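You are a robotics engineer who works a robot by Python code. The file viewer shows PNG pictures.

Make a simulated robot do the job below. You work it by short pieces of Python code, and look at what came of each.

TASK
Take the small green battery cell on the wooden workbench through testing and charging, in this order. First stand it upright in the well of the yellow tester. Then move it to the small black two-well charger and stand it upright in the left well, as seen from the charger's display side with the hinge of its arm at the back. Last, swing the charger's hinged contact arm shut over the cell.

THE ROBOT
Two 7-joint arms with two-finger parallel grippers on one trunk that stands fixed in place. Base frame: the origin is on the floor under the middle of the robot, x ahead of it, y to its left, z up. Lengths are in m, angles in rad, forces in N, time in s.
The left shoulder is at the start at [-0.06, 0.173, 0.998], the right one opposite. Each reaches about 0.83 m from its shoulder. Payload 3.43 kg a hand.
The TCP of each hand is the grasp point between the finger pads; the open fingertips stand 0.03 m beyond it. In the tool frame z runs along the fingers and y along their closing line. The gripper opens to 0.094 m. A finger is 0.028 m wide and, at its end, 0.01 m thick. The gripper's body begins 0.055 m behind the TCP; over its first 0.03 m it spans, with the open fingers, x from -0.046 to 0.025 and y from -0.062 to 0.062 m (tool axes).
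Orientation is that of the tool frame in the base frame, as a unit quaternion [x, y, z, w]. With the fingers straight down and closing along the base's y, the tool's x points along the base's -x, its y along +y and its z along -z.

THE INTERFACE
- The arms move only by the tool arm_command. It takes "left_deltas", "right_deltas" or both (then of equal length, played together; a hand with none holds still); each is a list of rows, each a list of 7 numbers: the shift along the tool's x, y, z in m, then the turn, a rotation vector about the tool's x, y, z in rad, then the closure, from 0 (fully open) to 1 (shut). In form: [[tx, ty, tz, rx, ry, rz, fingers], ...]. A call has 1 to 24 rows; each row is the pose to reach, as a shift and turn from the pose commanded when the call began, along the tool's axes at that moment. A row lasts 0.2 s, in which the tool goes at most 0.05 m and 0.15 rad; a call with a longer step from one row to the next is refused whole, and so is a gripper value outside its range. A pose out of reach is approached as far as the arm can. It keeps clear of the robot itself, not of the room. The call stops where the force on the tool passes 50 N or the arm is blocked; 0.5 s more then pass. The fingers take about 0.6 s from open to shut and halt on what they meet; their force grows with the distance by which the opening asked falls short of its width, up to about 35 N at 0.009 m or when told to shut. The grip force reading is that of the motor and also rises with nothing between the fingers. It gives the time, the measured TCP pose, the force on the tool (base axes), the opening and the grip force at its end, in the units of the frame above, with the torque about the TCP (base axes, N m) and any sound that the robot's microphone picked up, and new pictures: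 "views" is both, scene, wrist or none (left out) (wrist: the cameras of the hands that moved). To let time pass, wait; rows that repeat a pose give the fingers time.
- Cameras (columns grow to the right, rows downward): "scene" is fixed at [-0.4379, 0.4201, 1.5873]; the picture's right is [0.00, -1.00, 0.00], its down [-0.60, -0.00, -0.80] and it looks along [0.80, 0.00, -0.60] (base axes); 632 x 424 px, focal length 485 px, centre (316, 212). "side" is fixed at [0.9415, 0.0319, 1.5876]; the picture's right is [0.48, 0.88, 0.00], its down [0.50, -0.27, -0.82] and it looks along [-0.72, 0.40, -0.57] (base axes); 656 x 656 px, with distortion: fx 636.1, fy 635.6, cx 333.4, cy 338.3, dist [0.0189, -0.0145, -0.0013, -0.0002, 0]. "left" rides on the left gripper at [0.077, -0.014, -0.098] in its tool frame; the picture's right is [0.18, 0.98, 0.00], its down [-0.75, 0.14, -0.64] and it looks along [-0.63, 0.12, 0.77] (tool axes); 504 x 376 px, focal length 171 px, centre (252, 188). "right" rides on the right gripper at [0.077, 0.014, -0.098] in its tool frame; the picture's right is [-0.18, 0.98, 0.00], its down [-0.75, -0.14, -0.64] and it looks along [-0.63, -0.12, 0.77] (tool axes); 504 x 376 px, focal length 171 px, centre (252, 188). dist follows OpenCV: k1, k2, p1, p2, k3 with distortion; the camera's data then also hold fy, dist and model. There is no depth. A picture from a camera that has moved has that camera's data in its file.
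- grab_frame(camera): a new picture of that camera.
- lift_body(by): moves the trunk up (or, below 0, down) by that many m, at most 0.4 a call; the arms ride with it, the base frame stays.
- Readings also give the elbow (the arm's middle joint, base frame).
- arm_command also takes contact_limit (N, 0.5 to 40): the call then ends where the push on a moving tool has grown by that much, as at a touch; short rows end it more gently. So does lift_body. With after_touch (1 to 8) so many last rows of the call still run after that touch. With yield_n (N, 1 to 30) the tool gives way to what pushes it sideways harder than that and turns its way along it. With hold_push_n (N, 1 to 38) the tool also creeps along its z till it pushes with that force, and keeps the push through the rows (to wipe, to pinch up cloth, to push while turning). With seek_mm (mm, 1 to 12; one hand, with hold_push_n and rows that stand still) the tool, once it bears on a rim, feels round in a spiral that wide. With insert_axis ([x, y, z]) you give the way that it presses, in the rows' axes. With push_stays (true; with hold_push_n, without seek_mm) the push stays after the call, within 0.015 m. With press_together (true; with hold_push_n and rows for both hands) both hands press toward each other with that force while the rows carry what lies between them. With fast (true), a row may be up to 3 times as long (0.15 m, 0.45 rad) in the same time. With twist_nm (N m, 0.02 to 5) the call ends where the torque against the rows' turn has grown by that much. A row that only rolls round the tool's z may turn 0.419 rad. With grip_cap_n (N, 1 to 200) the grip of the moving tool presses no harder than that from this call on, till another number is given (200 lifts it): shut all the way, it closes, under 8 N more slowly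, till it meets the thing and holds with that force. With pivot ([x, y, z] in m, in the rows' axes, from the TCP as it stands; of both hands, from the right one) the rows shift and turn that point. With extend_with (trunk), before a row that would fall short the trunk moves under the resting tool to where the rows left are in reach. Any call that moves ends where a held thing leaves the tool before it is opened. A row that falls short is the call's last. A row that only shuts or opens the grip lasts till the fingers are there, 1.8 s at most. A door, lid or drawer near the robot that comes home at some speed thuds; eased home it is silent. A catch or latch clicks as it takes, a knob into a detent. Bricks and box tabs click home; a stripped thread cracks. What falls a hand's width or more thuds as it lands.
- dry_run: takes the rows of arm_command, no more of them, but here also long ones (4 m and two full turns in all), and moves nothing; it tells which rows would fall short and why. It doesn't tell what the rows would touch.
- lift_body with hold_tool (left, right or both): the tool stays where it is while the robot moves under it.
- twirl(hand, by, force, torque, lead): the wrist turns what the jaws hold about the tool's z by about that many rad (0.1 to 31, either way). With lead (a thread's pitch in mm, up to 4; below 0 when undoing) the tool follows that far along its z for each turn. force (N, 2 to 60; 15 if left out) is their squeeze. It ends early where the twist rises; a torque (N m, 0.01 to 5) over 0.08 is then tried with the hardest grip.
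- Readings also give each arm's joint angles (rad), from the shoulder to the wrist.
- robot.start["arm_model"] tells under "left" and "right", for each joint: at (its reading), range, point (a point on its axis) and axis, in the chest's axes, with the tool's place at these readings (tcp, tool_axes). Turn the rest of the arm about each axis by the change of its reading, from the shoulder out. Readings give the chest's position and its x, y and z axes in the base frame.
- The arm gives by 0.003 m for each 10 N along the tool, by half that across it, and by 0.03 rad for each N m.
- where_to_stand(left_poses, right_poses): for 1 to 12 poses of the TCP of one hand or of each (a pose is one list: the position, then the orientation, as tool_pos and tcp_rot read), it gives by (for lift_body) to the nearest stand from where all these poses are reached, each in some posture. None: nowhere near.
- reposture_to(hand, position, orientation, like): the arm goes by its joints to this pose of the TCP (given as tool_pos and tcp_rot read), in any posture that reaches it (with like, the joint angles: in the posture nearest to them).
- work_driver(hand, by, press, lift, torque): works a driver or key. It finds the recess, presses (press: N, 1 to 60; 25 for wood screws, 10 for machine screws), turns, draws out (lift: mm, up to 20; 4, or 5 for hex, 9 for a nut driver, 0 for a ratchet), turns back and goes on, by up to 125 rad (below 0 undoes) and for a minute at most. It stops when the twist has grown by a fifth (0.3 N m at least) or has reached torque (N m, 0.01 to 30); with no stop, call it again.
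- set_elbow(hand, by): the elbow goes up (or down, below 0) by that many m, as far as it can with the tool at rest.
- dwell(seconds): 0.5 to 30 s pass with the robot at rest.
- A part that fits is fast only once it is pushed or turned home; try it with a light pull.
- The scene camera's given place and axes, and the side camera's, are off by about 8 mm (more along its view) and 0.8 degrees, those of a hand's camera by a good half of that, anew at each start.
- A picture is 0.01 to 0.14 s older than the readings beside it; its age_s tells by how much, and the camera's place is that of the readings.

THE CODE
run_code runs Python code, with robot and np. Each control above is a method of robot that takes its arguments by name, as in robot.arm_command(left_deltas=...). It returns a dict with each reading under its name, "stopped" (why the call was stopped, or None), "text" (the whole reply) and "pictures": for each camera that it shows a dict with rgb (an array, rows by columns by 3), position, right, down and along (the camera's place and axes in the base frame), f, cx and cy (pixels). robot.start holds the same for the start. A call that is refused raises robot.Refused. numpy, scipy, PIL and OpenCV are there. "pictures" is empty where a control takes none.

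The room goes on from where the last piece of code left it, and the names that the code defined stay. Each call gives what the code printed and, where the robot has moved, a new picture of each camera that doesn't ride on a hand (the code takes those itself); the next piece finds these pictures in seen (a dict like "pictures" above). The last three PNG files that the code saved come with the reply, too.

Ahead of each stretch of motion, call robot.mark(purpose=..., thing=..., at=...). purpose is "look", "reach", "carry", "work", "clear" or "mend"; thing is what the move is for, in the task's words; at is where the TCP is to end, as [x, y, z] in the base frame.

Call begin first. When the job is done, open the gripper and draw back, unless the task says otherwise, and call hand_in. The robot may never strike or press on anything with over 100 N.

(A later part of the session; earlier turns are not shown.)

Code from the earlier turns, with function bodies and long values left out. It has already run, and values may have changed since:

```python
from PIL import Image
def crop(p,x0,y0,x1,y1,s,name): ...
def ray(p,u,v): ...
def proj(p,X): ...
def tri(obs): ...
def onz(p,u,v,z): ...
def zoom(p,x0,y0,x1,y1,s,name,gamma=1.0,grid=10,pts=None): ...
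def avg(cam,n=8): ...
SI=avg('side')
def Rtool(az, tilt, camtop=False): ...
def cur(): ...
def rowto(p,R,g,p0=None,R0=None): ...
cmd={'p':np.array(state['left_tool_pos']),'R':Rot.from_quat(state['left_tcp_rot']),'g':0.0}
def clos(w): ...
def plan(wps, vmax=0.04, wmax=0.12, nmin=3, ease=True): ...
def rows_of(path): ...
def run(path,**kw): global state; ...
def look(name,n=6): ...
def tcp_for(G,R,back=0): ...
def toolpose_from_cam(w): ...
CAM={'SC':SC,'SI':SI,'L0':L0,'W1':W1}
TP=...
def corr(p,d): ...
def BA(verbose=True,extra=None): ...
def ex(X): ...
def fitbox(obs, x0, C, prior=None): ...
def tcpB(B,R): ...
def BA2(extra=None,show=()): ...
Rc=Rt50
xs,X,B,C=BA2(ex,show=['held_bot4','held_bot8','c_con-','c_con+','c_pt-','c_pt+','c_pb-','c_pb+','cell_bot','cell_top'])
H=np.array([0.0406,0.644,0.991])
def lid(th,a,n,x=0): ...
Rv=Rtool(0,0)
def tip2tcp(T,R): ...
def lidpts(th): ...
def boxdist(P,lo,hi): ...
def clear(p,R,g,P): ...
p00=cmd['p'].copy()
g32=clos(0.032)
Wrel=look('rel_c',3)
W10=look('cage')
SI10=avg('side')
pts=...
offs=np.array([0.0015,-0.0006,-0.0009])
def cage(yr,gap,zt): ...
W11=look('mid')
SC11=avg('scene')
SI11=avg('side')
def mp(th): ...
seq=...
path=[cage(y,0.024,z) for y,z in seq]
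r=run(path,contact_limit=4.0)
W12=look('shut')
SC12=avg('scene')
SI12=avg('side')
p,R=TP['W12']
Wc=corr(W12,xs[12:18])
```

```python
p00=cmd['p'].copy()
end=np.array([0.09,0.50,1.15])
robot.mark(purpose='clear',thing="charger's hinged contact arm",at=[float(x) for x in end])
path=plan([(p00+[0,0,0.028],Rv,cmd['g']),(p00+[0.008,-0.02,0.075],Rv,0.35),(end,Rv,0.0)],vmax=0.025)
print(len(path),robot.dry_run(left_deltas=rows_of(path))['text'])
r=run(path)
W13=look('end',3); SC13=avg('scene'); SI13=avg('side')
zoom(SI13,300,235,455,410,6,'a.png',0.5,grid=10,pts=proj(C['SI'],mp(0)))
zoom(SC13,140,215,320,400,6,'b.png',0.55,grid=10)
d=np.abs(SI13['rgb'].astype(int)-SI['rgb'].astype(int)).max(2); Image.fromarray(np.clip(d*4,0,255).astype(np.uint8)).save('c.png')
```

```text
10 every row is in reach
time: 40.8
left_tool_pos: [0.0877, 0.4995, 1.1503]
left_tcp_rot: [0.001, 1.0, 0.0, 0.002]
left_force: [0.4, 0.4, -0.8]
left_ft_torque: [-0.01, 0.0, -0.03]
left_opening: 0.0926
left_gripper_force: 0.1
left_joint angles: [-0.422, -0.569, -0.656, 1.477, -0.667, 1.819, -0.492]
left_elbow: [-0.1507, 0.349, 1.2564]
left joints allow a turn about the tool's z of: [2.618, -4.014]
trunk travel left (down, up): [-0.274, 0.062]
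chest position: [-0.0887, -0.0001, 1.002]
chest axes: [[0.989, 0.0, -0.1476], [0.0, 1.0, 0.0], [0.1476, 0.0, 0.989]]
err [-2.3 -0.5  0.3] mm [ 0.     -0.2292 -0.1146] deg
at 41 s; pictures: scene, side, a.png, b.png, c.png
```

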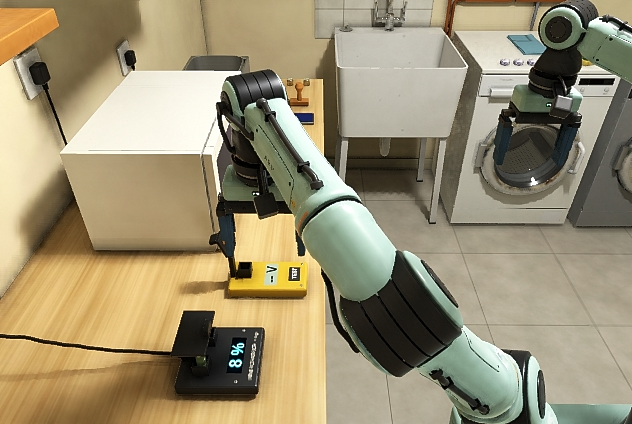

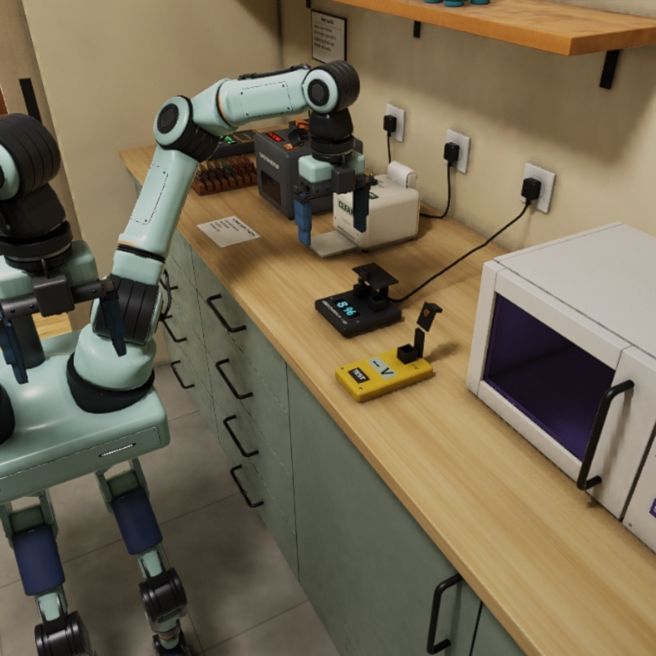

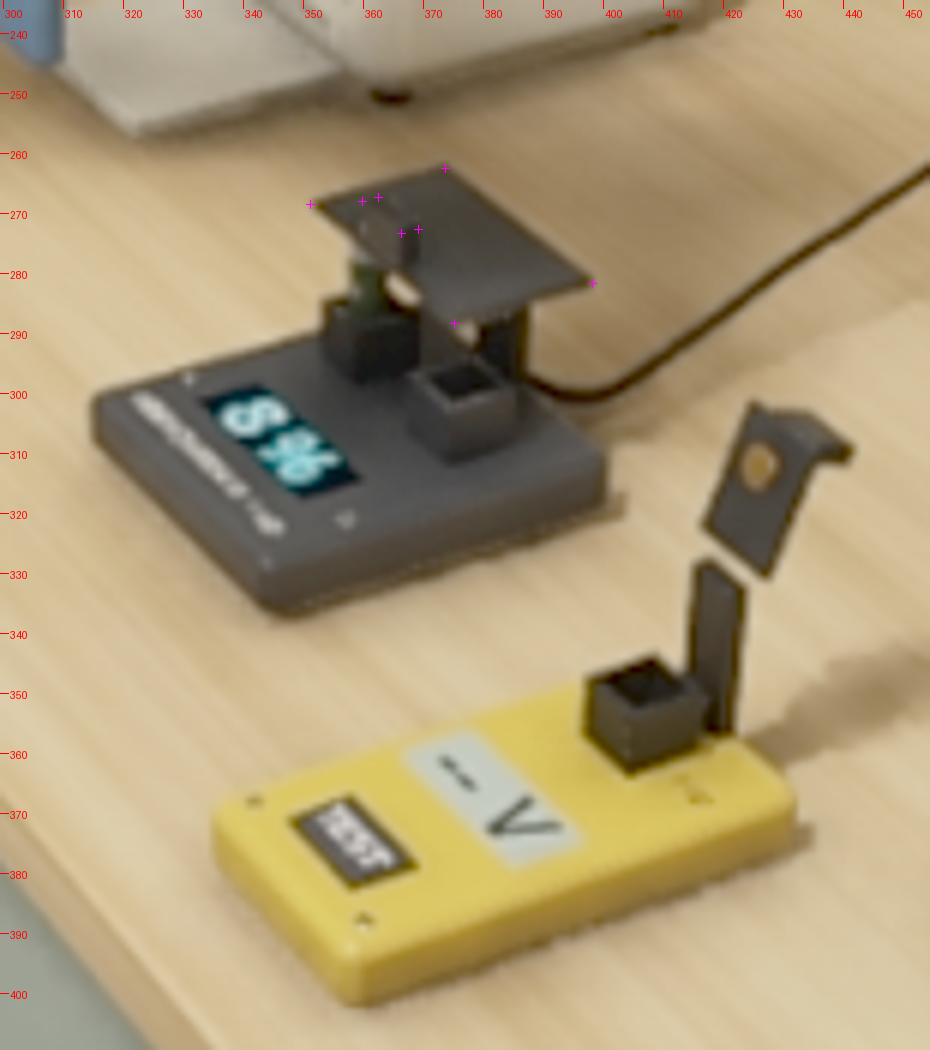

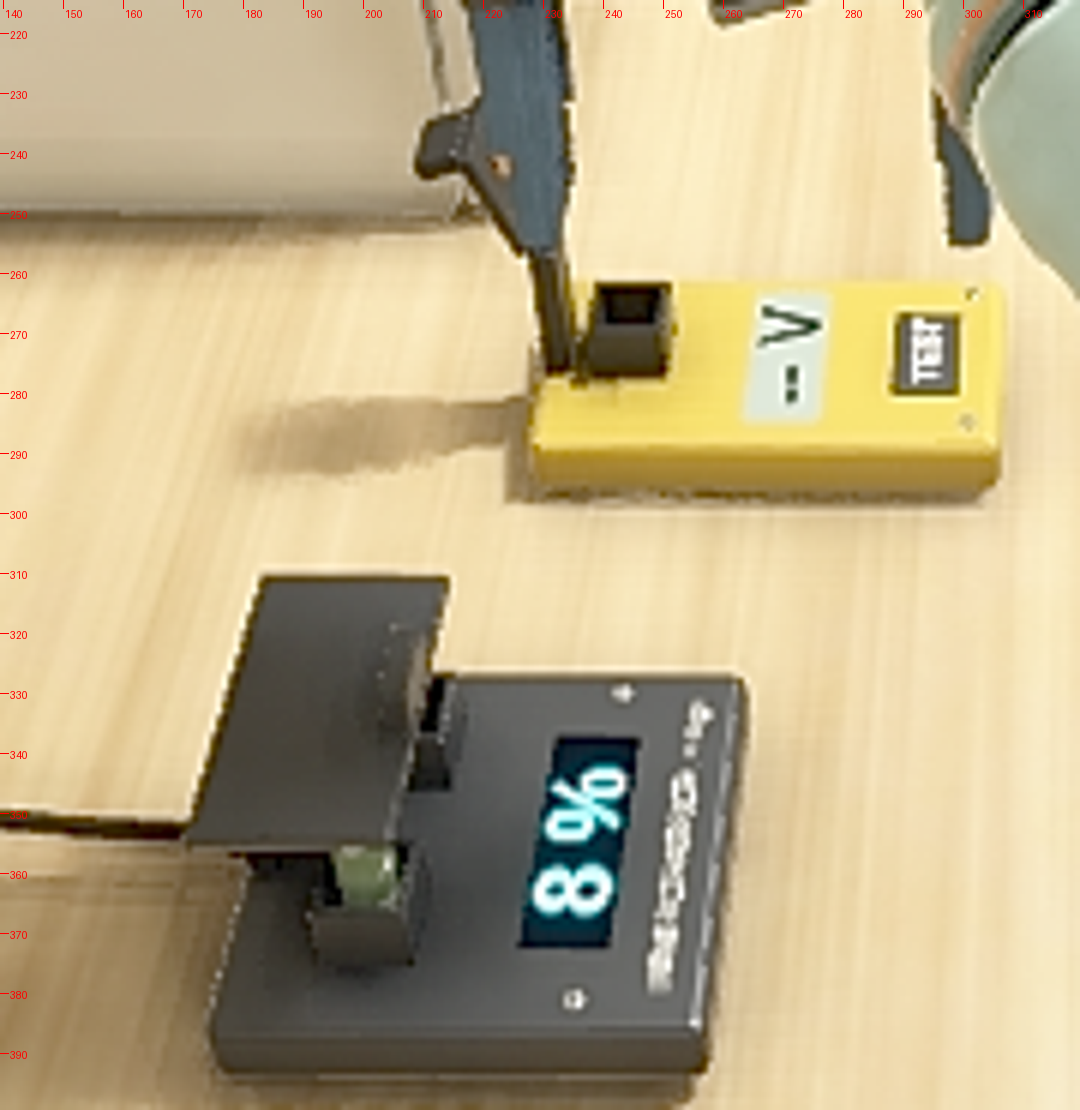

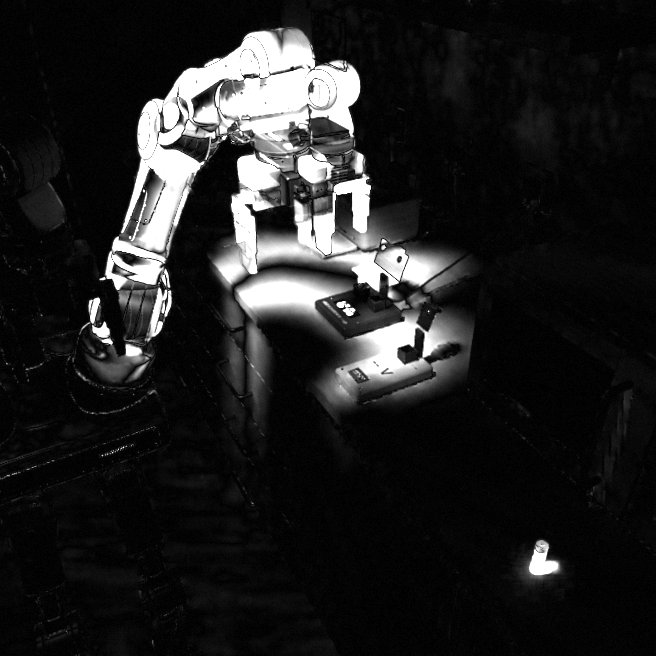

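Request:
hand_in()

```text
Handed in.
```

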